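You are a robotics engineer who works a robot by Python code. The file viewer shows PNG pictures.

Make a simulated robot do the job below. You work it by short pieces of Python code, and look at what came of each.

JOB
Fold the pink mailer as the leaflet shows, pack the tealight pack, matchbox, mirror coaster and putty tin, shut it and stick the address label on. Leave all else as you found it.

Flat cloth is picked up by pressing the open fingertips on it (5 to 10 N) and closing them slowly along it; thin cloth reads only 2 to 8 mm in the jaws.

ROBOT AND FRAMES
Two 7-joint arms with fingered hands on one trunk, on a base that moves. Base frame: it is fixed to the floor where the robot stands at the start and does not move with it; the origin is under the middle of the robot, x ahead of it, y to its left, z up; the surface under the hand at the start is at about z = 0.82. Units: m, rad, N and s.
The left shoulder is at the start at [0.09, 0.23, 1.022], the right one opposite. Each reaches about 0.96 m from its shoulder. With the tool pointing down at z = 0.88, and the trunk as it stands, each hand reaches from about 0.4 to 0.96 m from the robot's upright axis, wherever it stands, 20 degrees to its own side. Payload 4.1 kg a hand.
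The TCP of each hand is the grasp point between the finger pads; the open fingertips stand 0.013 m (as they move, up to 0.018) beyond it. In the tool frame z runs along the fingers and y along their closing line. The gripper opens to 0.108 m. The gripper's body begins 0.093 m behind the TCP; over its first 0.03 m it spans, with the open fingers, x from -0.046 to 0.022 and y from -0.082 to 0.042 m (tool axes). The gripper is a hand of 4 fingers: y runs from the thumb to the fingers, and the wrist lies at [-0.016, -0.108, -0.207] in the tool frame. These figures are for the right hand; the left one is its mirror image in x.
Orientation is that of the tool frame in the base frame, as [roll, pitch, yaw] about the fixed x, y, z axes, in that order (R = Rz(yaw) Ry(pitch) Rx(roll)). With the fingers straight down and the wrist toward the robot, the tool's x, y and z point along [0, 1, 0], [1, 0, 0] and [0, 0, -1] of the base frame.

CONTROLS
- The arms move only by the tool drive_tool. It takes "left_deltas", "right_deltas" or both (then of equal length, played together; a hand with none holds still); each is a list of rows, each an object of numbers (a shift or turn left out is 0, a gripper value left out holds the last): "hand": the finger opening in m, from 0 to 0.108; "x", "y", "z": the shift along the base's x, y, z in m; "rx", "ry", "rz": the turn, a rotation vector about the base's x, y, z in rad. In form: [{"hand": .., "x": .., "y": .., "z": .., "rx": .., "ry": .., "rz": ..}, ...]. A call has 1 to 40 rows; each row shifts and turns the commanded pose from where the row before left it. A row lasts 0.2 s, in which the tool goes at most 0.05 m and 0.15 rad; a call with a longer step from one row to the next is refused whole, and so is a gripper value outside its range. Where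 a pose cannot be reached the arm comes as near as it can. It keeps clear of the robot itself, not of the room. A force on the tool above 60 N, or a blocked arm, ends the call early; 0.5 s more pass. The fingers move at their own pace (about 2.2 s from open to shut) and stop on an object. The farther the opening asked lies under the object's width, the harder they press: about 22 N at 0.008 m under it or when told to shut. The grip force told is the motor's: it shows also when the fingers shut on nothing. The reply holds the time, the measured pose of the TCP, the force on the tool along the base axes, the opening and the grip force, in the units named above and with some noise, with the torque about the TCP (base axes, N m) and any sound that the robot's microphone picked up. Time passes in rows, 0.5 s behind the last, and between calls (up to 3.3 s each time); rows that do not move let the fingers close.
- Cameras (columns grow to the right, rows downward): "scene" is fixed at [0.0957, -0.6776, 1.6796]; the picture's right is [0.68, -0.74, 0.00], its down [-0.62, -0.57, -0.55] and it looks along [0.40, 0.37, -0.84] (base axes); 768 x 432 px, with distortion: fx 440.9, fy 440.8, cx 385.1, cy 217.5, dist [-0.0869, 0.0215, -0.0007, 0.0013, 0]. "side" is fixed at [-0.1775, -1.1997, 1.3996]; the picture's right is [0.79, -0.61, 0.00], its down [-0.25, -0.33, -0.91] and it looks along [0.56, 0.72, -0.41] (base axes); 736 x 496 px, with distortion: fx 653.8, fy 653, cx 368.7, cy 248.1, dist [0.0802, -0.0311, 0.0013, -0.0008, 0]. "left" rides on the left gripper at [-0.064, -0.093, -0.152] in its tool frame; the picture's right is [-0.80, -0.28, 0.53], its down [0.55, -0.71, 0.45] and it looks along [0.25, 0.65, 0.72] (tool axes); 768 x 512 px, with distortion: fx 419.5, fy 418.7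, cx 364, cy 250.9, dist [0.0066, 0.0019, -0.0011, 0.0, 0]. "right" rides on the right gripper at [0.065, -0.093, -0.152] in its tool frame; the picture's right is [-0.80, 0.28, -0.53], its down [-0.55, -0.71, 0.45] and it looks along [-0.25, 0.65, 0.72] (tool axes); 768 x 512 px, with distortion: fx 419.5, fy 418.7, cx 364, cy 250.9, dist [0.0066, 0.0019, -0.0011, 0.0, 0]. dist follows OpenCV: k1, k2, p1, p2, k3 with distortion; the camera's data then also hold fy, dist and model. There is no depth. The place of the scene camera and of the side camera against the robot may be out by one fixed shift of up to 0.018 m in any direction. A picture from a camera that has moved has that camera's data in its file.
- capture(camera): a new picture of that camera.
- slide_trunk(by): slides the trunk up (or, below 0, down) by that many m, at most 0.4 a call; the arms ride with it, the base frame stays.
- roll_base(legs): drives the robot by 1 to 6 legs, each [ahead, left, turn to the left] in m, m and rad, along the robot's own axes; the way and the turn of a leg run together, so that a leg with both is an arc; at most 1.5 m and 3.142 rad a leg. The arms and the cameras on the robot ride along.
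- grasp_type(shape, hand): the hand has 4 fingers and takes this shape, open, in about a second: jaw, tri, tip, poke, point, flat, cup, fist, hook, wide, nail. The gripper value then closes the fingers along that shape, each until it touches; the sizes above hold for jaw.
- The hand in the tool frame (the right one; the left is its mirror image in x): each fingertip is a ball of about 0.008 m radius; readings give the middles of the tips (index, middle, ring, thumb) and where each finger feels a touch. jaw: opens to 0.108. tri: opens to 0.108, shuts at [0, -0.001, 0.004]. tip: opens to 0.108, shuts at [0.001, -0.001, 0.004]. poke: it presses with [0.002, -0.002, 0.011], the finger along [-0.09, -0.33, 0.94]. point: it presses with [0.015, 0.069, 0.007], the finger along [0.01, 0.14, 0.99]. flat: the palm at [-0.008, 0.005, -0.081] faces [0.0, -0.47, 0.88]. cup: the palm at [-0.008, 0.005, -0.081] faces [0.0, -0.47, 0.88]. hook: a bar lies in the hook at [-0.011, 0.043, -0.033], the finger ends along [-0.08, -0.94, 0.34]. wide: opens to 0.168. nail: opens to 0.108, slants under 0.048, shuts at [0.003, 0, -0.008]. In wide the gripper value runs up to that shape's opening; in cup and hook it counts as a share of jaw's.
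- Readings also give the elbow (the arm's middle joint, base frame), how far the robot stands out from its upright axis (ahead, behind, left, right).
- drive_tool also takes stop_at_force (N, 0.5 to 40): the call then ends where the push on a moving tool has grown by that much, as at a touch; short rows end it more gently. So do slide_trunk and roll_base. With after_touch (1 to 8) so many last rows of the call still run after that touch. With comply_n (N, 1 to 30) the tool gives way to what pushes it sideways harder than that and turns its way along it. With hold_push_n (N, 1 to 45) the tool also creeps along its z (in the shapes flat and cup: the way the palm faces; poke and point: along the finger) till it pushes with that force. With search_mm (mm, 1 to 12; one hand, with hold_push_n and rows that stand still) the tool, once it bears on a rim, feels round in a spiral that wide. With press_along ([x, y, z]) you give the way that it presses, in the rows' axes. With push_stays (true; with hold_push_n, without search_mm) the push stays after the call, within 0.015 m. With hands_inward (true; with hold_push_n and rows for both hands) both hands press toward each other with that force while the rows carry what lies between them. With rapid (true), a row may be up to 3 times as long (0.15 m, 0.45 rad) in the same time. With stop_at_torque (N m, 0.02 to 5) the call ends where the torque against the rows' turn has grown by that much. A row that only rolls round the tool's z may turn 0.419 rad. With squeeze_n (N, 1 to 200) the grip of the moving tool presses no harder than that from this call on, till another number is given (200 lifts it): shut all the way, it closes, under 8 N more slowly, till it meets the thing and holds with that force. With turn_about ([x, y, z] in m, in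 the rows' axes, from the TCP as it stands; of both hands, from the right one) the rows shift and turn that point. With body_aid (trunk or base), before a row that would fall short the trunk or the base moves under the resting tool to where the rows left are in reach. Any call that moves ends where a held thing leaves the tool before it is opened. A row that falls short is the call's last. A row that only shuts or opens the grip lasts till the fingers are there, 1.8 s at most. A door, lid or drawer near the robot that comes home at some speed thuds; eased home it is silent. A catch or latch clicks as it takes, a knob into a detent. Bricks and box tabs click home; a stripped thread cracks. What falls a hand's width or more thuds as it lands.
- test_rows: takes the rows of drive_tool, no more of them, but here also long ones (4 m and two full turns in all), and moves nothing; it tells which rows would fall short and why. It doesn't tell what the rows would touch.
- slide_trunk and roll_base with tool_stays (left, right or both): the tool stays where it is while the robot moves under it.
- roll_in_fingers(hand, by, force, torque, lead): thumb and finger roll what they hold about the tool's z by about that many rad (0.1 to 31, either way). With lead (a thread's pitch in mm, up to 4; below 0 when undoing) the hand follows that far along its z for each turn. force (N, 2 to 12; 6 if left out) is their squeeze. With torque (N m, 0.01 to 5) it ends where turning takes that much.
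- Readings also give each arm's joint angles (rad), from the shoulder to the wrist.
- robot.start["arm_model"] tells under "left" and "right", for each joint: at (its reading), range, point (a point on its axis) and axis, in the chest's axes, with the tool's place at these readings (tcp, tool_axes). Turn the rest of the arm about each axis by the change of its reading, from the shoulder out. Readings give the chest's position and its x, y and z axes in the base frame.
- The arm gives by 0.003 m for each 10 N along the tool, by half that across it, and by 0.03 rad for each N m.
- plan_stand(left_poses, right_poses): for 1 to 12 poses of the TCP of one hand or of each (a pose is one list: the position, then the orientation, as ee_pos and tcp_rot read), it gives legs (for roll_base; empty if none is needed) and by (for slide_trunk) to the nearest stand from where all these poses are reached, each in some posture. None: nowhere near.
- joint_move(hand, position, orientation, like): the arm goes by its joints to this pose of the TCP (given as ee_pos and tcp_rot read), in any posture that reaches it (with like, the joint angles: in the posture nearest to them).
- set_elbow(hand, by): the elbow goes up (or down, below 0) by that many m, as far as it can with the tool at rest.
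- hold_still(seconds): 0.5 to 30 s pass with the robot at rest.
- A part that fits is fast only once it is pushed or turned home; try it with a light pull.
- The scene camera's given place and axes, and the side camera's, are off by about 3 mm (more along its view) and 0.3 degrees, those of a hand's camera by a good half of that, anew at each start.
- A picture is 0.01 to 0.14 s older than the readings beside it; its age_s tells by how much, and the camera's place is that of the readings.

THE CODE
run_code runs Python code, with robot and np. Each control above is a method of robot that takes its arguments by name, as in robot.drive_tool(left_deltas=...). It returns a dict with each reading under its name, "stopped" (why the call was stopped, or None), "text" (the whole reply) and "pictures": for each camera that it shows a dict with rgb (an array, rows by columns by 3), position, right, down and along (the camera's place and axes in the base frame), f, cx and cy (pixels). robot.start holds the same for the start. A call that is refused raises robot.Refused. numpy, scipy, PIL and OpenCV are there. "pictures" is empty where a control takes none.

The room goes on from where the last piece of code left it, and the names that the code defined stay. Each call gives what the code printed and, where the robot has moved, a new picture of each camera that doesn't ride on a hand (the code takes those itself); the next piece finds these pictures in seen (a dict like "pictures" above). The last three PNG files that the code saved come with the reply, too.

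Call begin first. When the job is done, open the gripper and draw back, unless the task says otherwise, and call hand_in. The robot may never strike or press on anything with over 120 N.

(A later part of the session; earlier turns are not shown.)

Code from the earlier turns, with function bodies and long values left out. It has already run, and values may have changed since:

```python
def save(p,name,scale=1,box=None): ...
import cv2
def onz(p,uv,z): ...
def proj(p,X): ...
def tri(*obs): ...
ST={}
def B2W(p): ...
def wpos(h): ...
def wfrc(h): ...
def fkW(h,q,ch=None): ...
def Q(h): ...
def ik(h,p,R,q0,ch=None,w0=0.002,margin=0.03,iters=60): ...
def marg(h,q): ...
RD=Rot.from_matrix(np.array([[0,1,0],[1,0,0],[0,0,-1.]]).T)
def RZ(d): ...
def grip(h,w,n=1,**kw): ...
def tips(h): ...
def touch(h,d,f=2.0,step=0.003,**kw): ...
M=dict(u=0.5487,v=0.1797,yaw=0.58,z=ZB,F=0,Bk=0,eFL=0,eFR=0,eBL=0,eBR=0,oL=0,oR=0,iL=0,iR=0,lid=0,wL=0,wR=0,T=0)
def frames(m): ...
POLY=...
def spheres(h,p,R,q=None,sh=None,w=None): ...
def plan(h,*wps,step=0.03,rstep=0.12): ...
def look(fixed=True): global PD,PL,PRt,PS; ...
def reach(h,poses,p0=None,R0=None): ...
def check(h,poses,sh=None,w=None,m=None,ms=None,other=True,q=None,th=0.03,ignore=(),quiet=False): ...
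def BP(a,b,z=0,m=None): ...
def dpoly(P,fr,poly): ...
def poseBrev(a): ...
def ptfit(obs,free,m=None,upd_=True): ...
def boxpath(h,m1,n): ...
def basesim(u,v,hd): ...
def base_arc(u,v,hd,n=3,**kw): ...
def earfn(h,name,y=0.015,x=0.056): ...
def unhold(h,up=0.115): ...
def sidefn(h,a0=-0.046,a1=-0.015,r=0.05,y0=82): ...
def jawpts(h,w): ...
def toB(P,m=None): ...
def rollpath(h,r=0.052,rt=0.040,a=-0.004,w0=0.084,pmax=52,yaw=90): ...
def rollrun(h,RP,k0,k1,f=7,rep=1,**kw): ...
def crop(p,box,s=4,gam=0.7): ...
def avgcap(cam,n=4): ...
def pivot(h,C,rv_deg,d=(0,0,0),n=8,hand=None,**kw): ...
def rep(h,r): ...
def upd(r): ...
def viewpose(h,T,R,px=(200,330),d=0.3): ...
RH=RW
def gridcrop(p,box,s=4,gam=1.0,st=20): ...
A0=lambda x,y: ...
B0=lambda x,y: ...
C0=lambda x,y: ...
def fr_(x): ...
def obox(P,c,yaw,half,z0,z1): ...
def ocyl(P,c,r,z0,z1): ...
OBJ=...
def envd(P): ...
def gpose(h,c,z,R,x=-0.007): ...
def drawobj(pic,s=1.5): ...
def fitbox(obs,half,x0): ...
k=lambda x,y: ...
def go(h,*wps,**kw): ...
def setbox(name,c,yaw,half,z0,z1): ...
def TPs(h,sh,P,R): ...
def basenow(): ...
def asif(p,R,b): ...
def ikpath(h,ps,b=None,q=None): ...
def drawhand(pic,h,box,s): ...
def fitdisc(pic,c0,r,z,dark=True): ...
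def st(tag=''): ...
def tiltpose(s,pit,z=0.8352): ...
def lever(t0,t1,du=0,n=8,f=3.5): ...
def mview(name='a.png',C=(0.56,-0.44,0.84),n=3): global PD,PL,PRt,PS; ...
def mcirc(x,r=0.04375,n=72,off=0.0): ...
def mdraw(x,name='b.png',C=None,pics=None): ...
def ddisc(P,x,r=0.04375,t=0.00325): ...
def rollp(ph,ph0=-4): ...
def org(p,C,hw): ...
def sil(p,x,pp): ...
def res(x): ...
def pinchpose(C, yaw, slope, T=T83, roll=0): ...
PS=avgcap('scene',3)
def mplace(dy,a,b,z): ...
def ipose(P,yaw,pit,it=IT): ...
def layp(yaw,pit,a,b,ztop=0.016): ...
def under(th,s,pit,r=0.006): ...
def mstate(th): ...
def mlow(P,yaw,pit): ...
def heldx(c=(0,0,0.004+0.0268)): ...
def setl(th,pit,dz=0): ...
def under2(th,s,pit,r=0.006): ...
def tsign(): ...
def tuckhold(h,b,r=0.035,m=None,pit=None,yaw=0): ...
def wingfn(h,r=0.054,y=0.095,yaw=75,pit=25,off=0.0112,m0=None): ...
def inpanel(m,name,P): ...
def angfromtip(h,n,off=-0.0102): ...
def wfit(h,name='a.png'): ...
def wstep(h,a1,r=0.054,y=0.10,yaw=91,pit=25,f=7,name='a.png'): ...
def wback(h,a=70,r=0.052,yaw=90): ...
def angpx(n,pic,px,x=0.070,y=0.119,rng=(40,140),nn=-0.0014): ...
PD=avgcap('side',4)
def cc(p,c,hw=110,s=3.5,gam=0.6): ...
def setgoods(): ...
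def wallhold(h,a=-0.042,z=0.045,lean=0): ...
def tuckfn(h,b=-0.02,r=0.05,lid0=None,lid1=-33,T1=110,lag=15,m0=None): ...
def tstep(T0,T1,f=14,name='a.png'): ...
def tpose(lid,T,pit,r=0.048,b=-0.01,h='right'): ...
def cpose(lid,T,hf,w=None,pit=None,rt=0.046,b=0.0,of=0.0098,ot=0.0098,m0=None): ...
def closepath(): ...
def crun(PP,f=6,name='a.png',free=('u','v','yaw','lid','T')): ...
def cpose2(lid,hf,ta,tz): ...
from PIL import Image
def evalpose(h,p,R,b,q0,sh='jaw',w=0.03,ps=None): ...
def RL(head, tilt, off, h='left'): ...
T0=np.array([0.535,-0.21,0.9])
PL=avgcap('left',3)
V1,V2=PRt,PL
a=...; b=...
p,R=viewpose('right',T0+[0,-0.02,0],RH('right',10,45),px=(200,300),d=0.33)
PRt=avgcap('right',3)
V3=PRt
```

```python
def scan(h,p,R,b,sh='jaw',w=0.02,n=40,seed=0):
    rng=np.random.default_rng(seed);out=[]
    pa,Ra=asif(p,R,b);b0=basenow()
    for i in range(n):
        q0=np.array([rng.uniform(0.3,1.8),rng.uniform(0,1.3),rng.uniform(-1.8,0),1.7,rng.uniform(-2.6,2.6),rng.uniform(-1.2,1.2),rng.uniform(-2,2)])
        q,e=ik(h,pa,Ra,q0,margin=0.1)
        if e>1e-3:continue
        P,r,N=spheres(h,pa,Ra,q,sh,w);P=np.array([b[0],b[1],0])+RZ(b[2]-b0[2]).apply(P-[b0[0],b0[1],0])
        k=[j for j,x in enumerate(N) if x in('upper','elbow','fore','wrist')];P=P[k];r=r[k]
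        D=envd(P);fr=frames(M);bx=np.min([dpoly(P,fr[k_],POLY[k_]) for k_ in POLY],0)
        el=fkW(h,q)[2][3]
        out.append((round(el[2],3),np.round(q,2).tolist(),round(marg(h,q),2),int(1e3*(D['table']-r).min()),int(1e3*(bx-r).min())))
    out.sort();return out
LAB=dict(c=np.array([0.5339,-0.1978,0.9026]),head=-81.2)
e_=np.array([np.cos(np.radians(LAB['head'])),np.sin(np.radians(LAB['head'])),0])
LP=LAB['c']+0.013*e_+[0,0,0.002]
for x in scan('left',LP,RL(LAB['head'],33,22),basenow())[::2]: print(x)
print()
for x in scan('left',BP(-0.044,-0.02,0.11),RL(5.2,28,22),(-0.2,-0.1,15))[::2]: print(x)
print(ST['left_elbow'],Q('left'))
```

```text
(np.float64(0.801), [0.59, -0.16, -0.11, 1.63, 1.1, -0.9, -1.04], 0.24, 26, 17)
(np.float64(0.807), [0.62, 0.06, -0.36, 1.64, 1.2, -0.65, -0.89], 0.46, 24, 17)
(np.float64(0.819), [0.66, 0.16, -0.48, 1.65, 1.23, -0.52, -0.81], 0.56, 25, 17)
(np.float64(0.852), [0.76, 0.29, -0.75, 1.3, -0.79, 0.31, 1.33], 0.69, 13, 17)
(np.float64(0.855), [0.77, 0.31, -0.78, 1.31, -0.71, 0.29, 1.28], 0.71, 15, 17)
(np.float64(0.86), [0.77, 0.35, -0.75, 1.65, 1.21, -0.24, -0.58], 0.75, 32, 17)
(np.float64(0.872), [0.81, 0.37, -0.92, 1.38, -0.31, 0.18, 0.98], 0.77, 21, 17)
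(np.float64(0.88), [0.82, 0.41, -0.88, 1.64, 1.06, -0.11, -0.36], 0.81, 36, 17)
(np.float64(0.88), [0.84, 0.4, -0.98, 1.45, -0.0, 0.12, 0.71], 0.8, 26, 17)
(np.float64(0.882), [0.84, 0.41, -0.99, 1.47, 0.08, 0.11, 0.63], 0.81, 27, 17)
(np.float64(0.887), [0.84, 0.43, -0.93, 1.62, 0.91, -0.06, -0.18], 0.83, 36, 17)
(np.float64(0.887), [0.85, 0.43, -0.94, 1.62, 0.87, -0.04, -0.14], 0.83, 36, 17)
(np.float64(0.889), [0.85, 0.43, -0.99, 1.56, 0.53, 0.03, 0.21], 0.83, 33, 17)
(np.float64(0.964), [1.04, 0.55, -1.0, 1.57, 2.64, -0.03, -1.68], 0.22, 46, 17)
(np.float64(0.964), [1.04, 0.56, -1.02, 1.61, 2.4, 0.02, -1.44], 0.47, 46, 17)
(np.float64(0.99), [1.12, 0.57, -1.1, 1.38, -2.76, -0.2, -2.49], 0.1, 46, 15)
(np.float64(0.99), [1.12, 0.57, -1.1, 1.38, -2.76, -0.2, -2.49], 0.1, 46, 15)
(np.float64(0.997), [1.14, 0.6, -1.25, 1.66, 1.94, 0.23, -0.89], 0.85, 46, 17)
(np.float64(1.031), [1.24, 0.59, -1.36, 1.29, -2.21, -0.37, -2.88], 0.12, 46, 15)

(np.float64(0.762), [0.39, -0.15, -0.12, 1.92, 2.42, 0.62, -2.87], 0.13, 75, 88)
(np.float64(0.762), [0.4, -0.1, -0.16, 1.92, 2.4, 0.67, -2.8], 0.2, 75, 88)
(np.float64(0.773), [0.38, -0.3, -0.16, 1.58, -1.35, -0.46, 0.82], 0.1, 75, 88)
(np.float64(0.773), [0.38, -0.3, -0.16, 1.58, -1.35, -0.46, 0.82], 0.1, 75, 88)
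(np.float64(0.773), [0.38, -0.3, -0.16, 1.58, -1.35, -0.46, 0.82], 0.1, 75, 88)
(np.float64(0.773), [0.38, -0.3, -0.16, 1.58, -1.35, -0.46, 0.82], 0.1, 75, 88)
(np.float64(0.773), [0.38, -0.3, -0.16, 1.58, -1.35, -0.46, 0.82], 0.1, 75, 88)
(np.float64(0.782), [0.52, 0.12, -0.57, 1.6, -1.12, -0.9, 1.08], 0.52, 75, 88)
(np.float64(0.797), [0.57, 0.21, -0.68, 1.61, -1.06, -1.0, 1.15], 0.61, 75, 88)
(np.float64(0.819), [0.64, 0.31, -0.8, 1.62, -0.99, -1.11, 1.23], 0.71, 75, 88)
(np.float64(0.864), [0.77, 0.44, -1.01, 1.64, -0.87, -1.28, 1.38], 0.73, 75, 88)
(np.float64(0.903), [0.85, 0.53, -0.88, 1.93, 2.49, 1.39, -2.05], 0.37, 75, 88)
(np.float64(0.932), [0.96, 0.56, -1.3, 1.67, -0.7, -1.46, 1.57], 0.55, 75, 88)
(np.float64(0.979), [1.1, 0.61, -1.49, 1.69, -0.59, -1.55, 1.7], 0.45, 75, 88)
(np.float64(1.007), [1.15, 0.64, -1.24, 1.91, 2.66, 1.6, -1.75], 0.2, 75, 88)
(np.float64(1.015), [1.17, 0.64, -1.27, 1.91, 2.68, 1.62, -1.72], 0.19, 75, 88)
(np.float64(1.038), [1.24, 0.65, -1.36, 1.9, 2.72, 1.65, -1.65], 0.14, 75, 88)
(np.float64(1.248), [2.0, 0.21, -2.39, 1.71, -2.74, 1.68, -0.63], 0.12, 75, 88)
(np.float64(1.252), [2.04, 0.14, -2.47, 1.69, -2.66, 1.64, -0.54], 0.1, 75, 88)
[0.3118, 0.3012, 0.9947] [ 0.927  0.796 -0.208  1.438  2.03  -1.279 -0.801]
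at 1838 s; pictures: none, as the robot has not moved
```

```python
def scan(h,p,R,b,dz=0,sh='jaw',w=0.02,n=30,seed=0,q5=(-1.6,-0.3),q6=(-1.2,-0.3),q7=(0,2.2)):
    rng=np.random.default_rng(seed);out=[]
    pa,Ra=asif(np.array(p)-[0,0,dz],R,b);b0=basenow()
    for i in range(n):
        q0=np.array([rng.uniform(0.3,1.6),rng.uniform(0,1.3),rng.uniform(-1.8,0),1.7,rng.uniform(*q5),rng.uniform(*q6),rng.uniform(*q7)])
        q,e=ik(h,pa,Ra,q0,margin=0.1)
        if e>1e-3:continue
        P,r,N=spheres(h,pa,Ra,q,sh,w);P=np.array([b[0],b[1],dz])+RZ(b[2]-b0[2]).apply(P-[b0[0],b0[1],0])
        k=[j for j,x in enumerate(N) if x in('upper','elbow','fore','wrist')];P=P[k];r=r[k]
        D=envd(P);fr=frames(M);bx=np.min([dpoly(P,fr[k_],POLY[k_]) for k_ in POLY],0)
        el=fkW(h,q)[2][3]
        out.append((float(round(el[2]+dz,3)),np.round(q,2).tolist(),round(marg(h,q),2),int(1e3*(D['table']-r).min()),int(1e3*(bx-r).min())))
    out.sort();return out
for b in ((-0.17,-0.08,0),(-0.1,-0.05,0),(-0.1,0.05,-10)):
  for dz in (0.12,0.22):
    print(b,dz)
    for x in scan('left',LP,RL(LAB['head'],33,22),b,dz)[::5]: print('  ',x)
for b in ((-0.2,-0.1,15),(-0.17,-0.2,20),(-0.17,-0.15,10)):
  for dz in (0.12,):
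    print('lay',b,dz)
    for x in scan('left',BP(-0.044,-0.02,0.11),RL(5.2,28,22),b,dz)[::5]: print('  ',x)
```

```text
(-0.17, -0.08, 0) 0.12
   (0.911, [0.56, -0.03, -0.31, 1.0, -1.16, 0.7, 1.14], 0.38, 37, 17)
   (0.916, [0.58, 0.06, -0.48, 1.02, -0.94, 0.6, 1.07], 0.46, 39, 17)
   (0.931, [0.64, 0.19, -0.76, 1.1, -0.48, 0.45, 0.85], 0.59, 43, 17)
   (0.957, [0.72, 0.31, -1.01, 1.24, 0.15, 0.32, 0.42], 0.71, 46, 17)
(-0.17, -0.08, 0) 0.22
   (1.019, [0.6, -0.07, -0.35, 0.65, -0.84, 0.82, 0.72], 0.33, 46, 17)
   (1.02, [0.6, -0.02, -0.5, 0.68, -0.65, 0.76, 0.67], 0.38, 46, 17)
   (1.027, [0.65, 0.1, -0.85, 0.78, -0.18, 0.65, 0.5], 0.5, 46, 17)
   (1.046, [0.72, 0.2, -1.13, 0.9, 0.31, 0.58, 0.25], 0.6, 46, 17)
(-0.1, -0.05, 0) 0.12
   (0.882, [0.41, -0.01, -0.46, 1.24, -1.22, 0.56, 1.24], 0.39, 29, 17)
   (0.887, [0.45, 0.07, -0.59, 1.26, -1.04, 0.46, 1.16], 0.47, 29, 17)
   (0.902, [0.52, 0.18, -0.81, 1.32, -0.6, 0.3, 0.9], 0.58, 32, 17)
   (0.918, [0.58, 0.27, -0.97, 1.45, 0.0, 0.16, 0.41], 0.67, 40, 17)
(-0.1, -0.05, 0) 0.22
   (0.98, [0.38, -0.13, -0.34, 0.94, -1.08, 0.73, 0.84], 0.27, 46, 17)
   (0.981, [0.41, -0.03, -0.55, 0.97, -0.8, 0.62, 0.75], 0.37, 46, 17)
   (0.992, [0.48, 0.11, -0.87, 1.08, -0.25, 0.46, 0.48], 0.51, 46, 17)
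(-0.1, 0.05, -10) 0.12
   (0.881, [0.41, -0.05, -0.41, 1.23, -1.24, 0.42, 1.19], 0.35, 25, 17)
   (0.885, [0.44, 0.03, -0.55, 1.25, -1.03, 0.31, 1.09], 0.43, 24, 17)
   (0.895, [0.49, 0.14, -0.77, 1.35, -0.4, 0.12, 0.64], 0.54, 29, 17)
   (0.898, [0.5, 0.17, -0.82, 1.45, 0.06, 0.03, 0.21], 0.57, 33, 17)
   (1.032, [0.95, 0.45, -1.32, 1.25, -1.86, -0.44, 2.77], 0.23, 46, 6)
   (1.056, [1.03, 0.46, -1.48, 1.24, -1.7, -0.54, 2.73], 0.27, 46, 6)
(-0.1, 0.05, -10) 0.22
   (0.981, [0.4, -0.08, -0.5, 0.97, -0.71, 0.49, 0.61], 0.32, 46, 17)
   (0.982, [0.42, -0.03, -0.61, 1.01, -0.52, 0.43, 0.51], 0.37, 46, 17)
   (0.984, [0.44, 0.01, -0.7, 1.05, -0.31, 0.38, 0.4], 0.42, 46, 17)
lay (-0.2, -0.1, 15) 0.12
   (0.872, [0.36, 0.01, -0.43, 1.35, -1.61, -0.66, 1.5], 0.41, 75, 88)
   (0.878, [0.39, 0.08, -0.53, 1.35, -1.51, -0.76, 1.5], 0.48, 75, 88)
   (0.9, [0.49, 0.22, -0.76, 1.36, -1.31, -0.95, 1.54], 0.63, 75, 88)
   (0.941, [0.64, 0.37, -1.04, 1.38, -1.1, -1.17, 1.64], 0.77, 75, 88)
   (0.96, [0.7, 0.41, -1.15, 1.39, -1.02, -1.25, 1.68], 0.76, 75, 88)
   (0.979, [0.77, 0.45, -1.26, 1.41, -0.95, -1.32, 1.73], 0.68, 75, 88)
lay (-0.17, -0.2, 20) 0.12
   (0.866, [0.31, 0.02, -0.26, 1.39, -1.7, -0.4, 1.57], 0.42, 75, 88)
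   (0.877, [0.36, 0.17, -0.46, 1.4, -1.5, -0.58, 1.56], 0.57, 75, 88)
   (0.896, [0.43, 0.29, -0.65, 1.4, -1.36, -0.75, 1.6], 0.7, 75, 88)
   (0.955, [0.62, 0.5, -1.03, 1.43, -1.11, -1.04, 1.73], 0.9, 75, 88)
   (0.973, [0.68, 0.54, -1.14, 1.44, -1.04, -1.11, 1.78], 0.89, 75, 88)
   (0.998, [0.76, 0.58, -1.27, 1.45, -0.97, -1.2, 1.84], 0.81, 75, 88)
lay (-0.17, -0.15, 10) 0.12
   (0.855, [0.21, 0.1, -0.3, 1.54, -1.55, -0.58, 1.44], 0.5, 75, 88)
   (0.865, [0.25, 0.22, -0.44, 1.55, -1.43, -0.72, 1.46], 0.63, 75, 88)
   (0.883, [0.31, 0.35, -0.59, 1.55, -1.32, -0.87, 1.5], 0.75, 75, 88)
   (0.947, [0.52, 0.59, -0.99, 1.58, -1.08, -1.21, 1.65], 0.8, 75, 88)
   (0.97, [0.59, 0.64, -1.12, 1.59, -1.01, -1.29, 1.7], 0.71, 75, 88)
   (0.996, [0.68, 0.69, -1.26, 1.6, -0.93, -1.38, 1.77], 0.62, 75, 88)
at 1838 s; pictures: none, as the robot has not moved
```

```python
RC=RD.inv()*RZ(-5)*RD
PIN=np.array([-0.001,0,0.0035])
def lpose(P,head,tilt,off=22):
    R=RL(head,tilt,off)*RC;return np.array(P)-R.apply(PIN),R
OBJ['label']=('b',(0.5425,-0.2543),8.8,(0.038,0.057),0.902,0.9035)
OBJ['bar']=('b',(0.5375,-0.2255),8.8,(0.05,0.004),0.899,0.9025)
pre=lpose(LP-0.06*e_+[0,0,0.12],LAB['head'],38)
ps=plan('left',pre,step=0.025,rstep=0.08);q,b=check('left',ps,w=0.03);print(np.round(q,2),reach('left',ps))
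```

```text
chk left n 11 jm 0.66  
[ 0.85  0.45 -0.53  1.85  1.19 -0.61 -0.45] True
at 1838 s; pictures: scene, side
```

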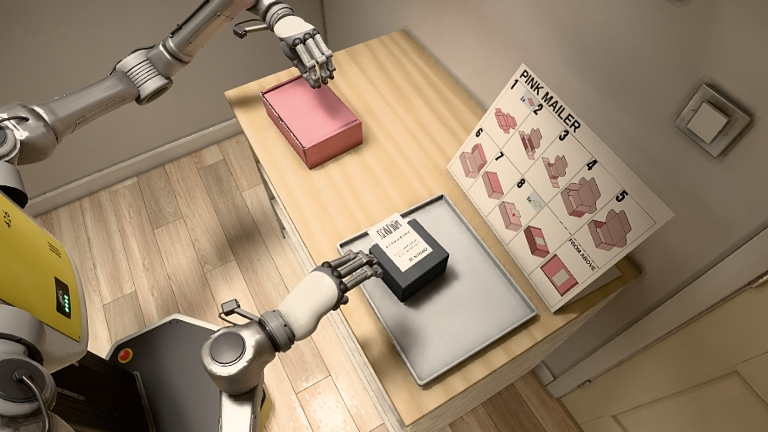

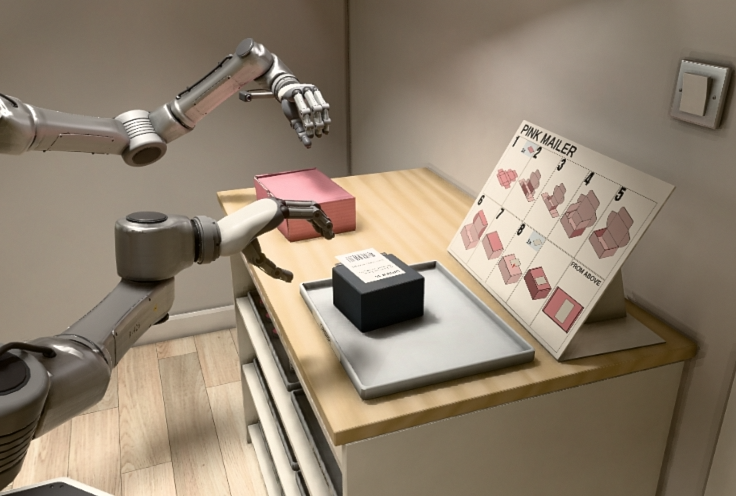

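```python
r=go('left',pre,step=0.025,rstep=0.08,hand=0.03)
print(ST['left_elbow'],B2W(ST['left_elbow']))
p1=lpose(LP-0.03*e_+[0,0,0.05],LAB['head'],35);p2=lpose(LP-0.03*e_,LAB['head'],33);p3=lpose(LP,LAB['head'],33)
ps=plan('left',p1,p2,p3,step=0.01,rstep=0.05);q,b=check('left',ps,w=0.03,th=0.04);print(np.round(q,2),reach('left',ps))
look();save(np.hstack([PL['rgb'],PRt['rgb']]),'a.png')
```

```text
chk left n 11 jm 0.66  
L p [ 0.527  -0.1491  1.0281] y [ 0.02 -0.65  0.76] z [ 0.48 -0.66 -0.58] F [0.5 0.3 0. ] w 0.0274 q [ 0.85  0.45 -0.51  1.86  1.18 -0.63 -0.44] touch []
[0.2935, 0.1907, 0.9018] [0.2213 0.2711 0.9018]
  chk left n 17 jm 0.67  oR:-7(wrist@13) F:-7(wrist@13) eFR:-5(wrist@13) sR:-4(wrist@13) iR:0(wrist@13) lid:4(wrist@13) T:6(wrist@13) wR:7(wrist@13) label:8(thumbTIP@16) bar:10(idxTIP@16) disp:12(idxTIP@16) table:35(fore@16) rimL:36(thumbTIP@13)
[ 0.75  0.32 -0.64  1.65  1.4  -0.39 -0.86] True
at 1842 s; pictures: scene, side, a.png
```

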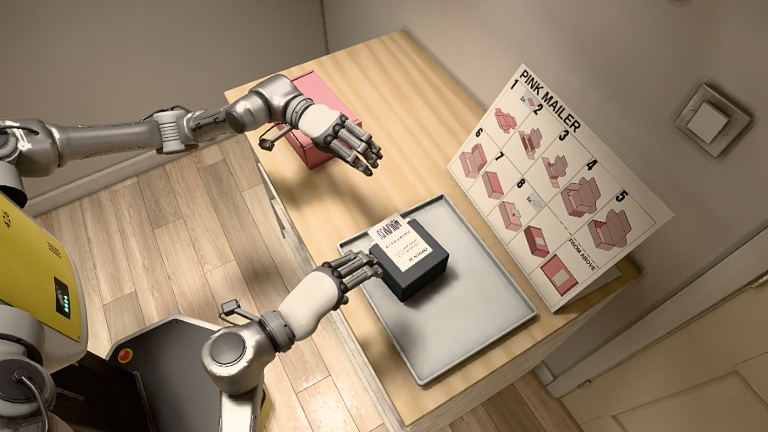

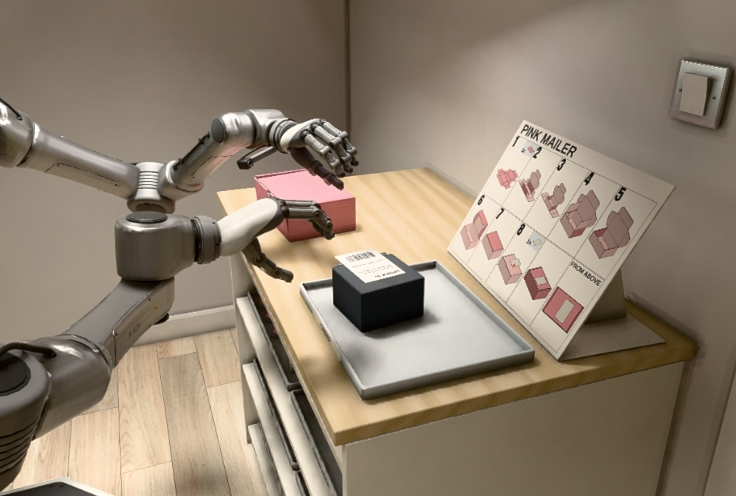

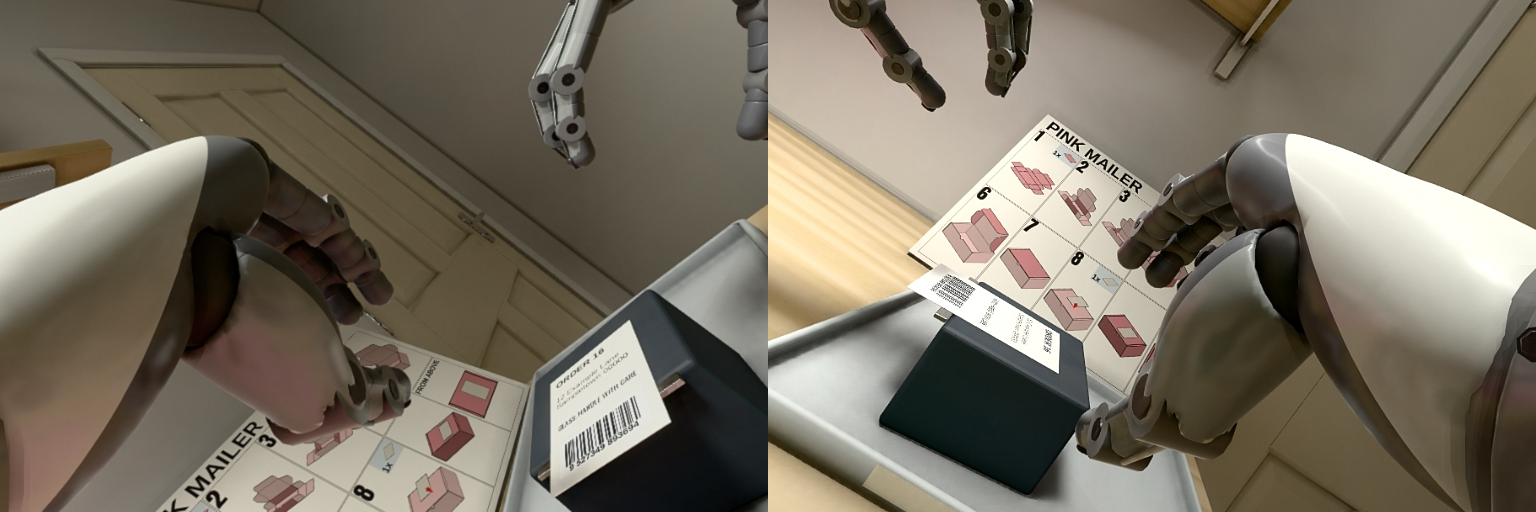

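```python
def quad(p,guess,thr=None,pad=6):
    # refine the 4 corners of the white label by line fits on the strongest gradient
    g=cv2.GaussianBlur(p['rgb'].astype(np.float32).min(2),(0,0),0.7);G=np.array(guess,float);c=G.mean(0);L=[]
    for i in range(4):
        a,b=G[i],G[(i+1)%4];d=(b-a)/np.linalg.norm(b-a);nn=np.array([d[1],-d[0]]);nn*=np.sign(nn@(a-c));pts=[]
        for t in np.linspace(0.08,0.92,30):
            s=np.linspace(-3,3,25);xy=a+t*(b-a)+s[:,None]*nn
            v=cv2.remap(g,xy[:,0].astype(np.float32)[None],xy[:,1].astype(np.float32)[None],cv2.INTER_LINEAR)[0]
            gr=-np.gradient(v);j=gr.argmax()
            if gr[j]>1.5: pts.append(xy[j])
        pts=np.array(pts,np.float32);vx,vy,x0,y0=cv2.fitLine(pts,cv2.DIST_HUBER,0,0.01,0.01).ravel();L.append((np.array([x0,y0]),np.array([vx,vy])))
    out=[]
    for i in range(4):
        (p1,d1),(p2,d2)=L[i-1],L[i];t=np.linalg.solve(np.c_[d1,-d2],p2-p1);out.append(p1+t[0]*d1)
    return np.array(out)
PL=avgcap('left',3)
ql=quad(PL,[(671,422),(557,498),(549,383),(630,320)]);print(np.round(ql,1))
for uv in ql: print(np.round(onz(PL,uv,0.9028),4))
print(tri((PL,ql[0]),(V1,(168.7,313.5)),(V3,(139.5,286.5))),tri((PL,ql[1]),(V1,(233,247.8)),(V3,(170.5,263))))
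OFF=28
p1=lpose(LP-0.017*e_+[0,0,0.045],LAB['head'],34,OFF);p2=lpose(LP-0.017*e_,LAB['head'],33,OFF);p3=lpose(LP,LAB['head'],33,OFF)
ps=plan('left',p1,p2,p3,step=0.008,rstep=0.05);q,b=check('left',ps,w=0.0274,th=0.04);print(np.round(q,2),reach('left',ps))
```

```text
[[670.8 421.5]
 [551.9 498.6]
 [548.8 384.4]
 [628.9 319.2]]
[ 0.4947 -0.2031  0.9028]
[ 0.5681 -0.1911  0.9028]
[ 0.5887 -0.3046  0.9028]
[ 0.5123 -0.3167  0.9028]
(array([ 0.4962, -0.2046,  0.9024]), [0.001, 0.001, 0.0008]) (array([ 0.5704, -0.1923,  0.9023]), [0.0011, 0.0019, 0.0009])
  chk left n 20 jm 0.66  label:6(thumbTIP@19) bar:9(idxTIP@19) disp:10(idxTIP@19) oR:17(wrist@16) F:18(wrist@16) eFR:19(wrist@16) sR:21(wrist@16) iR:25(wrist@16) lid:29(wrist@16) T:30(wrist@16) table:32(fore@19) wR:32(wrist@16) rimL:37(thumb2@17)
[ 0.69  0.28 -0.66  1.69  1.07 -0.33 -0.67] True
at 1842 s; pictures: scene, side
```

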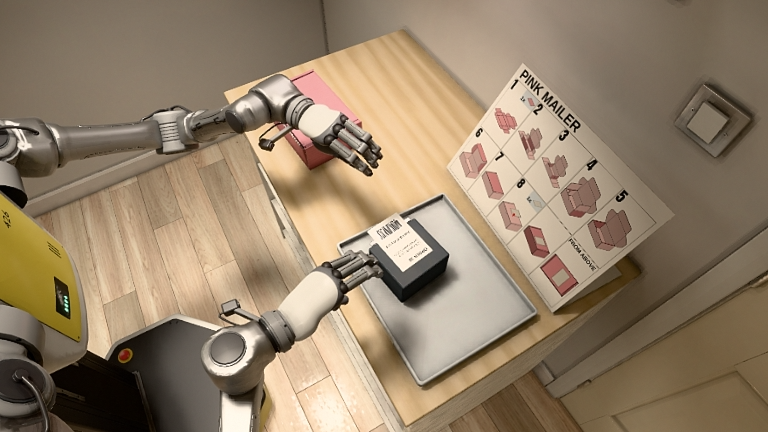

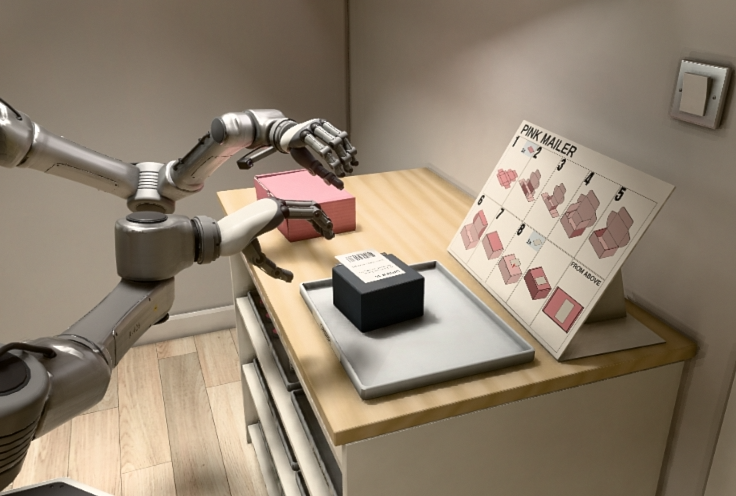

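```python
r=go('left',p1,step=0.012,rstep=0.05)
r=go('left',p2,step=0.004,rstep=0.05,stop_at_force=4)
print(np.round(tips('left'),4),B2W(ST['left_elbow']))
def lview(C,name='a.png',n=2):
    global PL,PRt,PS,PD
    PL=avgcap('left',n);PRt=avgcap('right',n);ims=[]
    for p in (PL,PRt):
        c=proj(p,np.array([C]))[0];x=int(np.clip(c[0]-120,0,768-240));y=int(np.clip(c[1]-90,0,512-180))
        ims.append(gridcrop(p,(x,y,x+240,y+180),4,0.8))
    save(np.hstack(ims),name)
lview(LP)
```

```text
chk left n 8 jm 0.67  label:27(thumbTIP@7) disp:50(thumbTIP@7)
L p [ 0.5296 -0.1921  0.9511] y [ 0.01 -0.59  0.81] z [ 0.57 -0.66 -0.49] F [ 0.4 -0.1 -1. ] w 0.0274 q [ 0.7   0.29 -0.59  1.79  0.98 -0.44 -0.55] touch []
  chk left n 12 jm 0.70  label:8(idxTIP@11) bar:13(idxTIP@11) oR:17(wrist@11) F:18(wrist@11) disp:18(idxTIP@11) eFR:19(wrist@11) sR:21(wrist@11) iR:25(wrist@11) lid:29(wrist@11)
L p [ 0.5329 -0.1911  0.9045] y [ 0.01 -0.58  0.81] z [ 0.58 -0.66 -0.48] F [ 0.5 -0.3 -0.8] w 0.0274 q [ 0.68  0.32 -0.66  1.73  1.08 -0.31 -0.66] touch []
[[ 0.5284 -0.2106  0.9175]
 [ 0.5432 -0.2022  0.9246]
 [ 0.5553 -0.1922  0.9315]
 [ 0.535  -0.1791  0.8845]] [0.1729 0.237  0.8346]
at 1847 s; pictures: scene, side, a.png
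```

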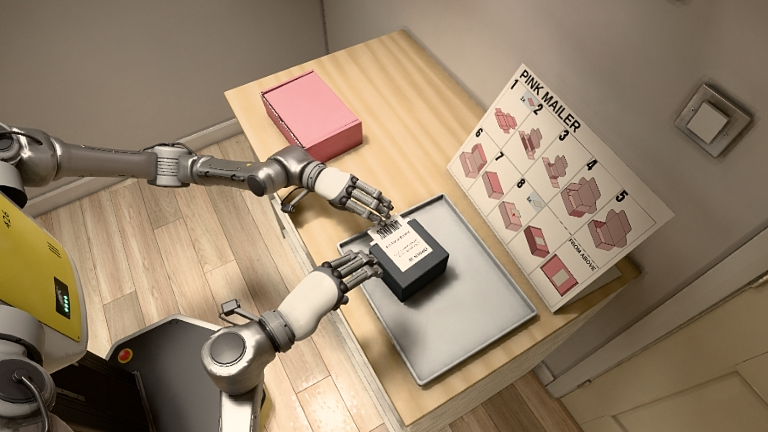

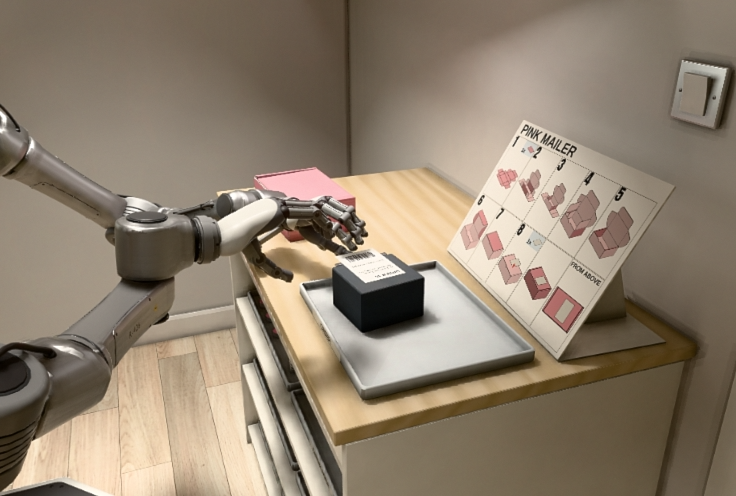

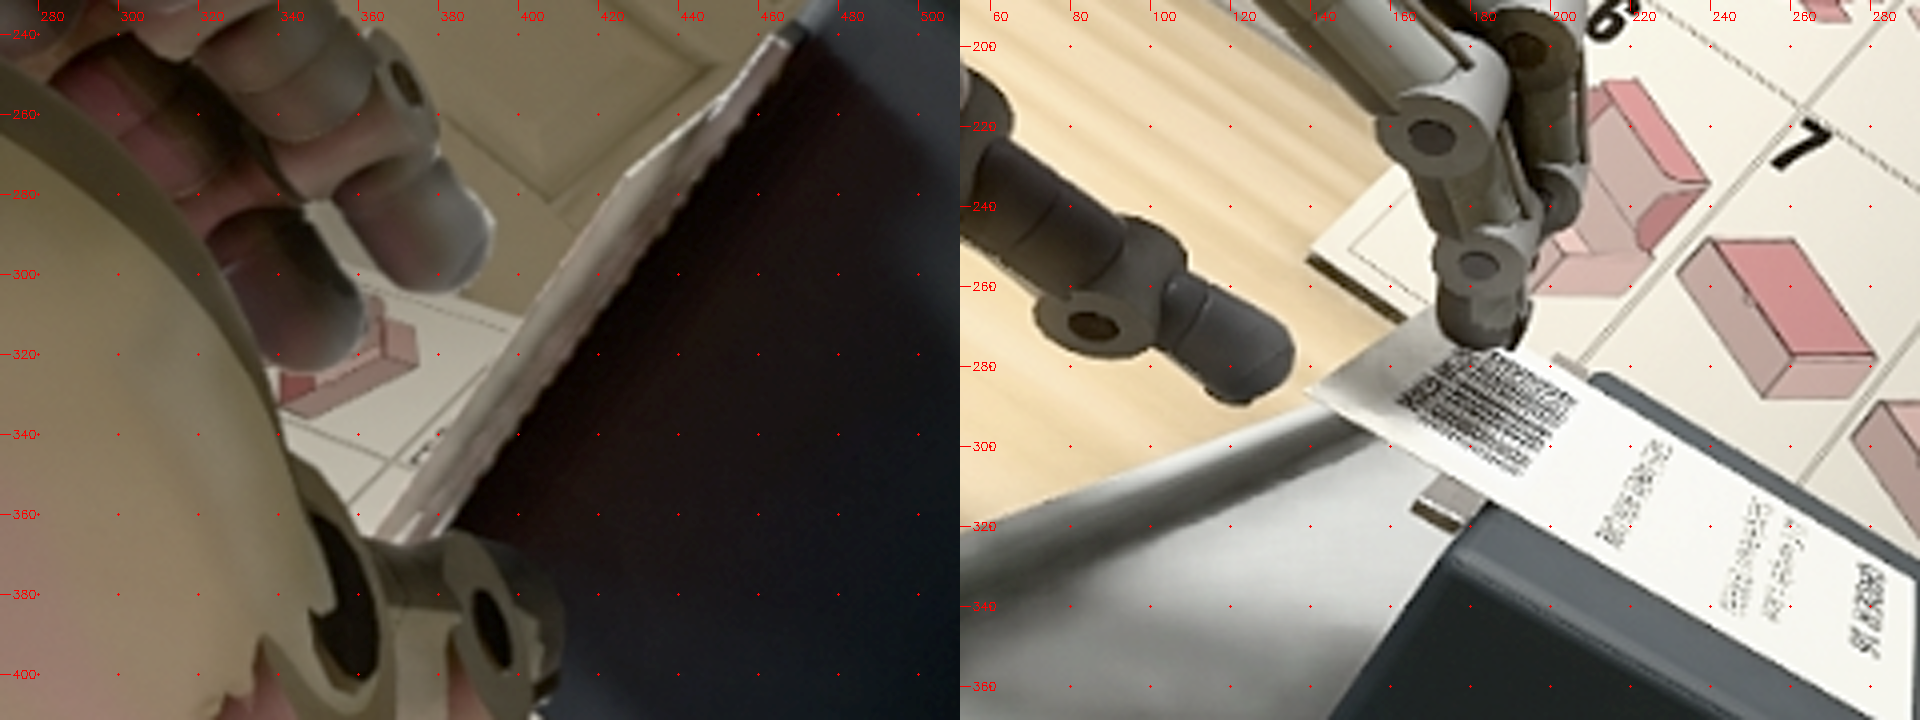

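```python
LP=LAB['c']+0.0145*e_+[0,0,0.004]
p3=lpose(LP,LAB['head'],33,OFF)
r=go('left',p3,step=0.003,stop_at_force=3,safe=0.003)
print(np.round(tips('left'),4),np.round(wpos('left')-p3[0],4))
print([round(float((t-LAB['c'])@e_),4) for t in tips('left')])
lview(LP)
```

```text
chk left n 7 jm 0.68  label:4(thumbTIP@6) bar:9(idxTIP@2) disp:12(idxTIP@5) oR:18(wrist@0) F:19(wrist@0) eFR:19(wrist@0) sR:22(wrist@0) iR:26(wrist@0) lid:30(wrist@0)
L p [ 0.5359 -0.2078  0.9109] y [ 0.01 -0.58  0.81] z [ 0.58 -0.66 -0.48] F [ 0.1 -0.1  0.3] w 0.0274 q [ 0.69  0.28 -0.66  1.7   1.04 -0.33 -0.64] touch []
[[ 0.5314 -0.2274  0.9239]
 [ 0.5462 -0.219   0.931 ]
 [ 0.5584 -0.209   0.9379]
 [ 0.538  -0.1959  0.8909]] [0.001  0.0015 0.0023]
[0.0288, 0.0228, 0.0148, -0.0013]
at 1848 s; pictures: scene, side, a.png
```

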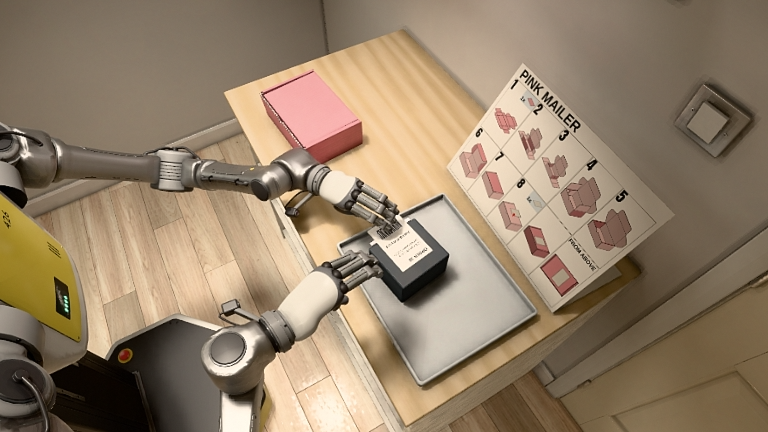

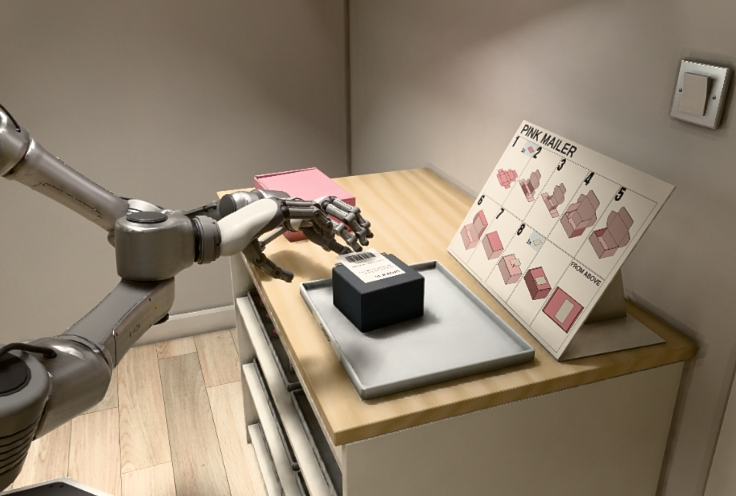

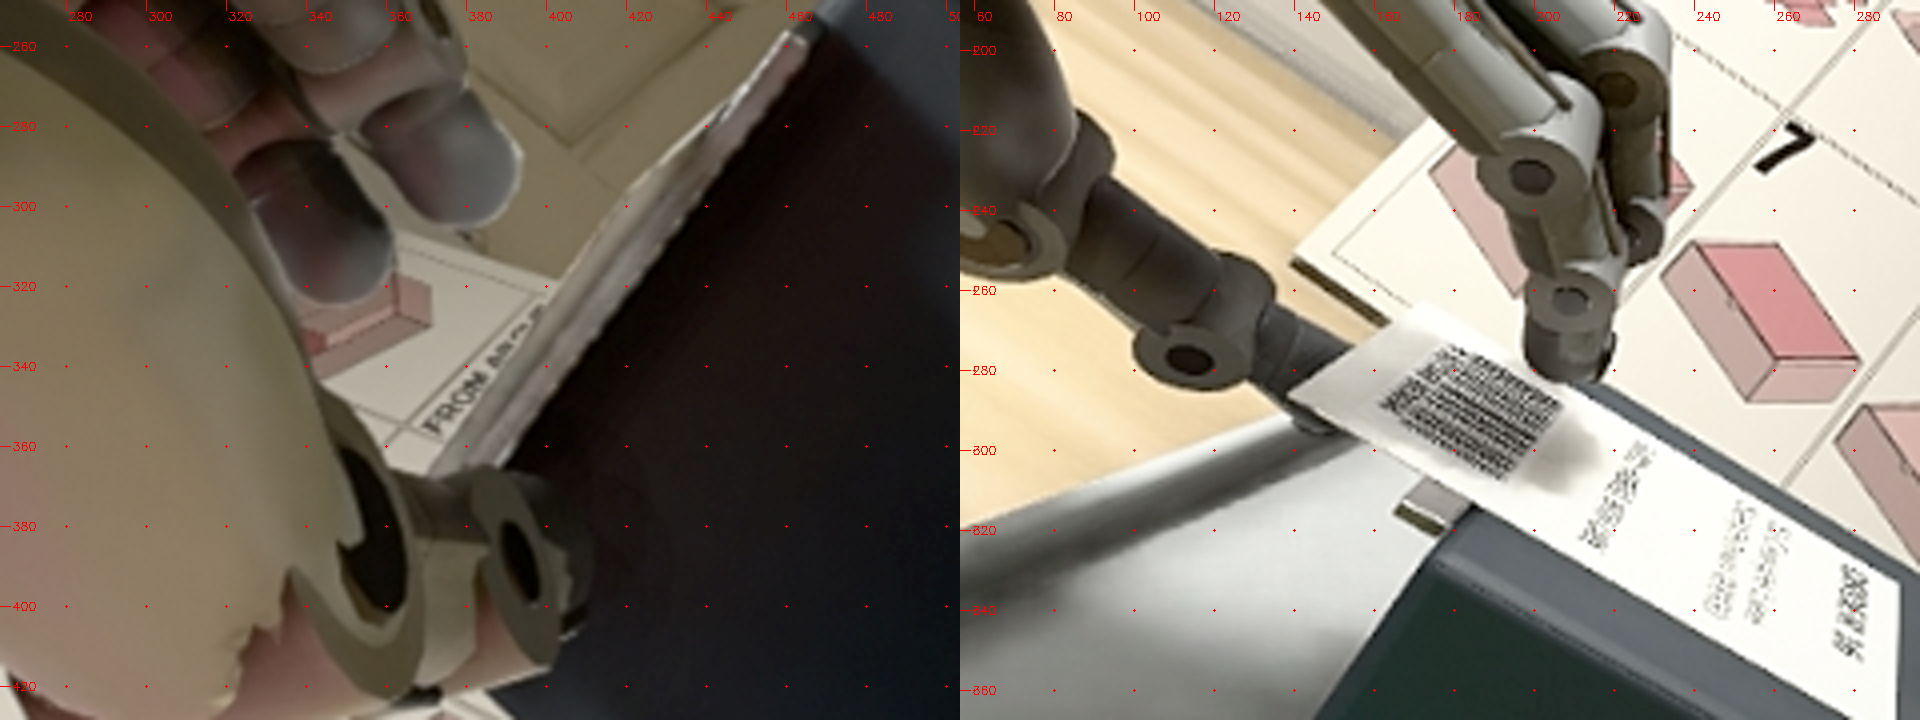

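```python
r=touch('left',0.003*e_+np.array([0,0,-0.0035]),3,0.0015)
print(np.round(tips('left'),4),[round(float((t-LAB['c'])@e_),4) for t in tips('left')])
r=grip('left',0.014,3,squeeze_n=7)
print(np.round(tips('left'),4),[round(float((t-LAB['c'])@e_),4) for t in tips('left')],ST['left_touch'],wfrc('left'),ST['left_grip_width'])
lview(LP)
```

```text
[[ 0.5305 -0.2304  0.9187]
 [ 0.5453 -0.222   0.9258]
 [ 0.5574 -0.212   0.9327]
 [ 0.5371 -0.1989  0.8857]] [0.0317, 0.0257, 0.0177, 0.0016]
[[ 0.5304 -0.2267  0.9128]
 [ 0.5454 -0.2169  0.9192]
 [ 0.5573 -0.2067  0.9265]
 [ 0.5368 -0.2037  0.8914]] [0.0281, 0.0206, 0.0124, 0.0063] None [ 0.1942  0.3772 -0.6   ] 0.0148
at 1851 s; pictures: scene, side, a.png
```

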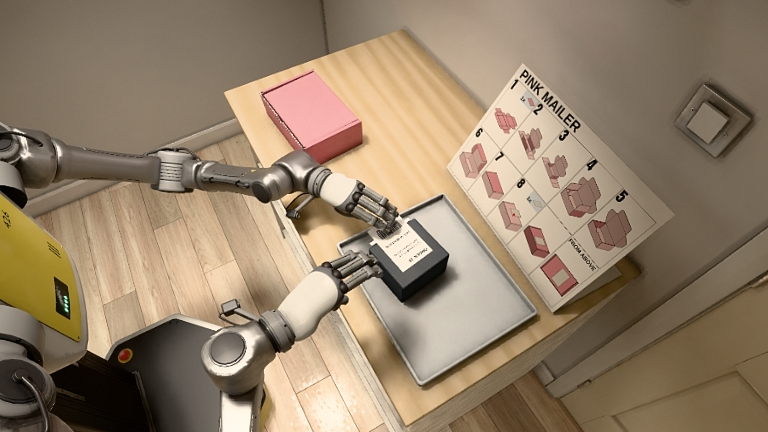

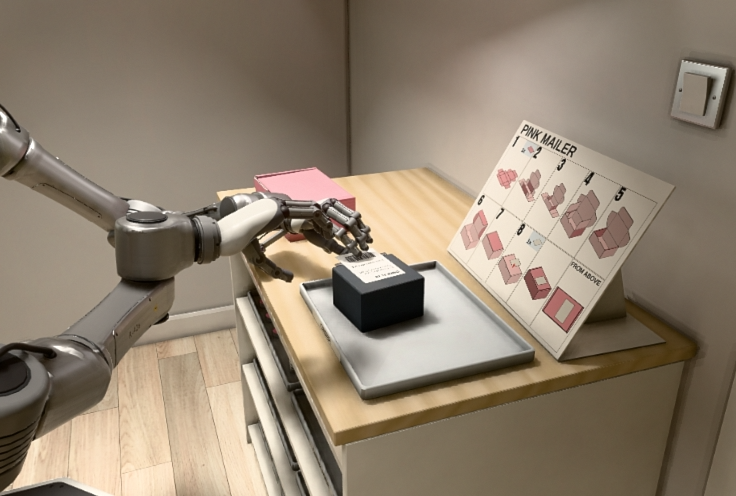

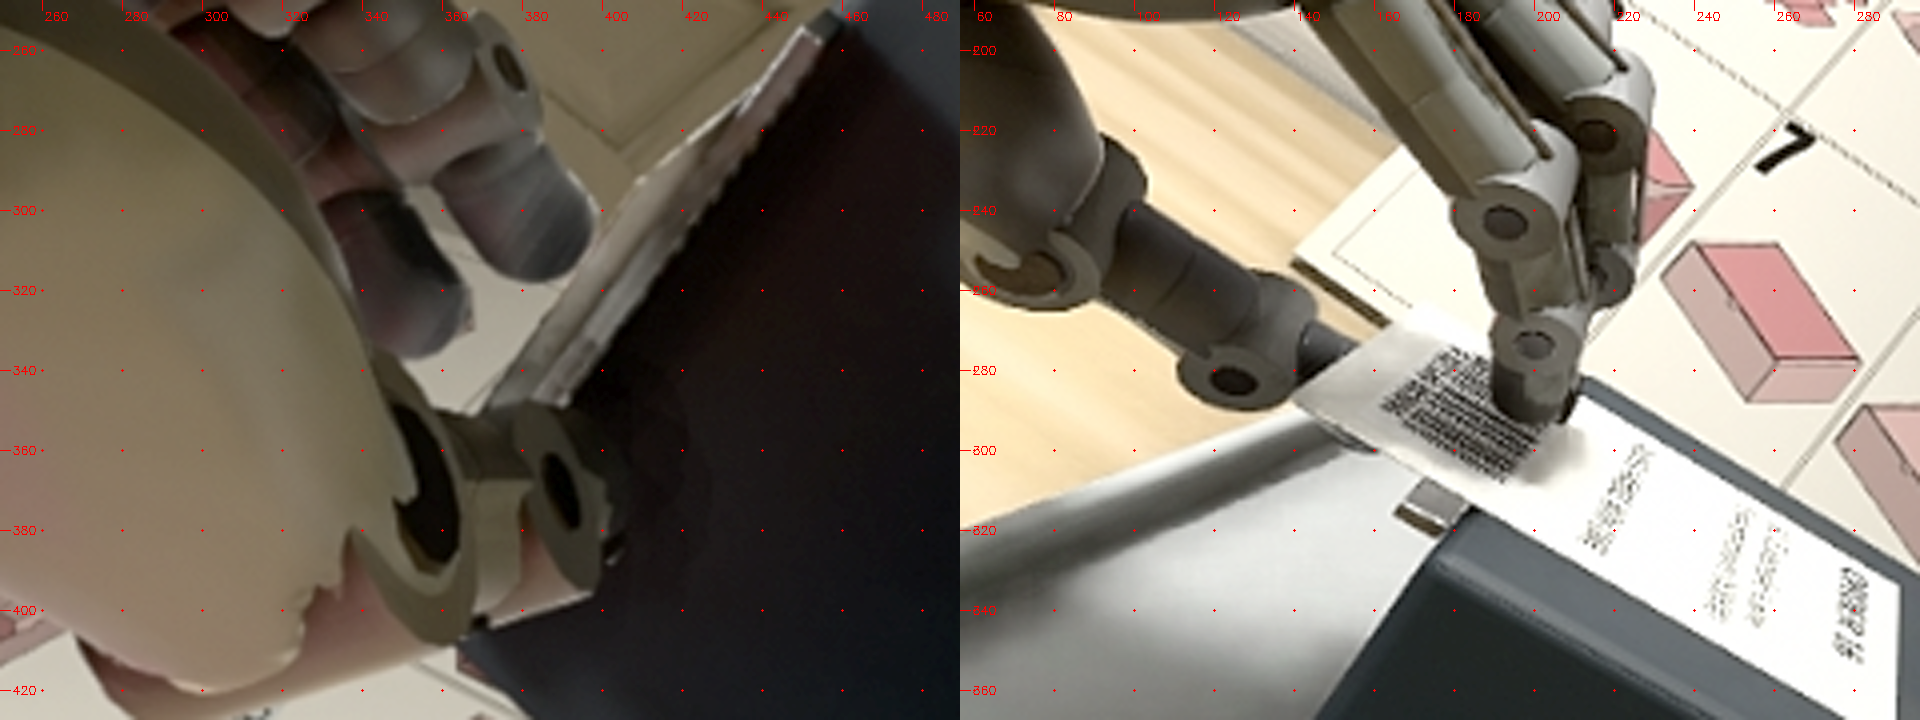

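```python
r=touch('left',np.array([0,0,0.004])-0.001*e_,3,0.0015)
r=grip('left',0.0,6,squeeze_n=7)
def lst(): print(np.round(tips('left'),4).tolist(),[round(float((t-LAB['c'])@e_),4) for t in tips('left')],ST['left_touch'],np.round(wfrc('left'),1),ST['left_grip_width'],ST['left_finger_force'])
lst();print(r['stopped'])
lview(LP)
```

```text
[[0.5324, -0.2248, 0.9128], [0.5467, -0.2109, 0.9158], [0.559, -0.2004, 0.9202], [0.537, -0.2091, 0.9007]] [0.0264, 0.0149, 0.0064, 0.0116] [[-0.0113, 0.005, 0.0074], None, None, [0.0008, -0.0062, -0.007]] [0.1 0.  2.3] 0.0019 6.9
None
at 1854 s; pictures: scene, side, a.png
```

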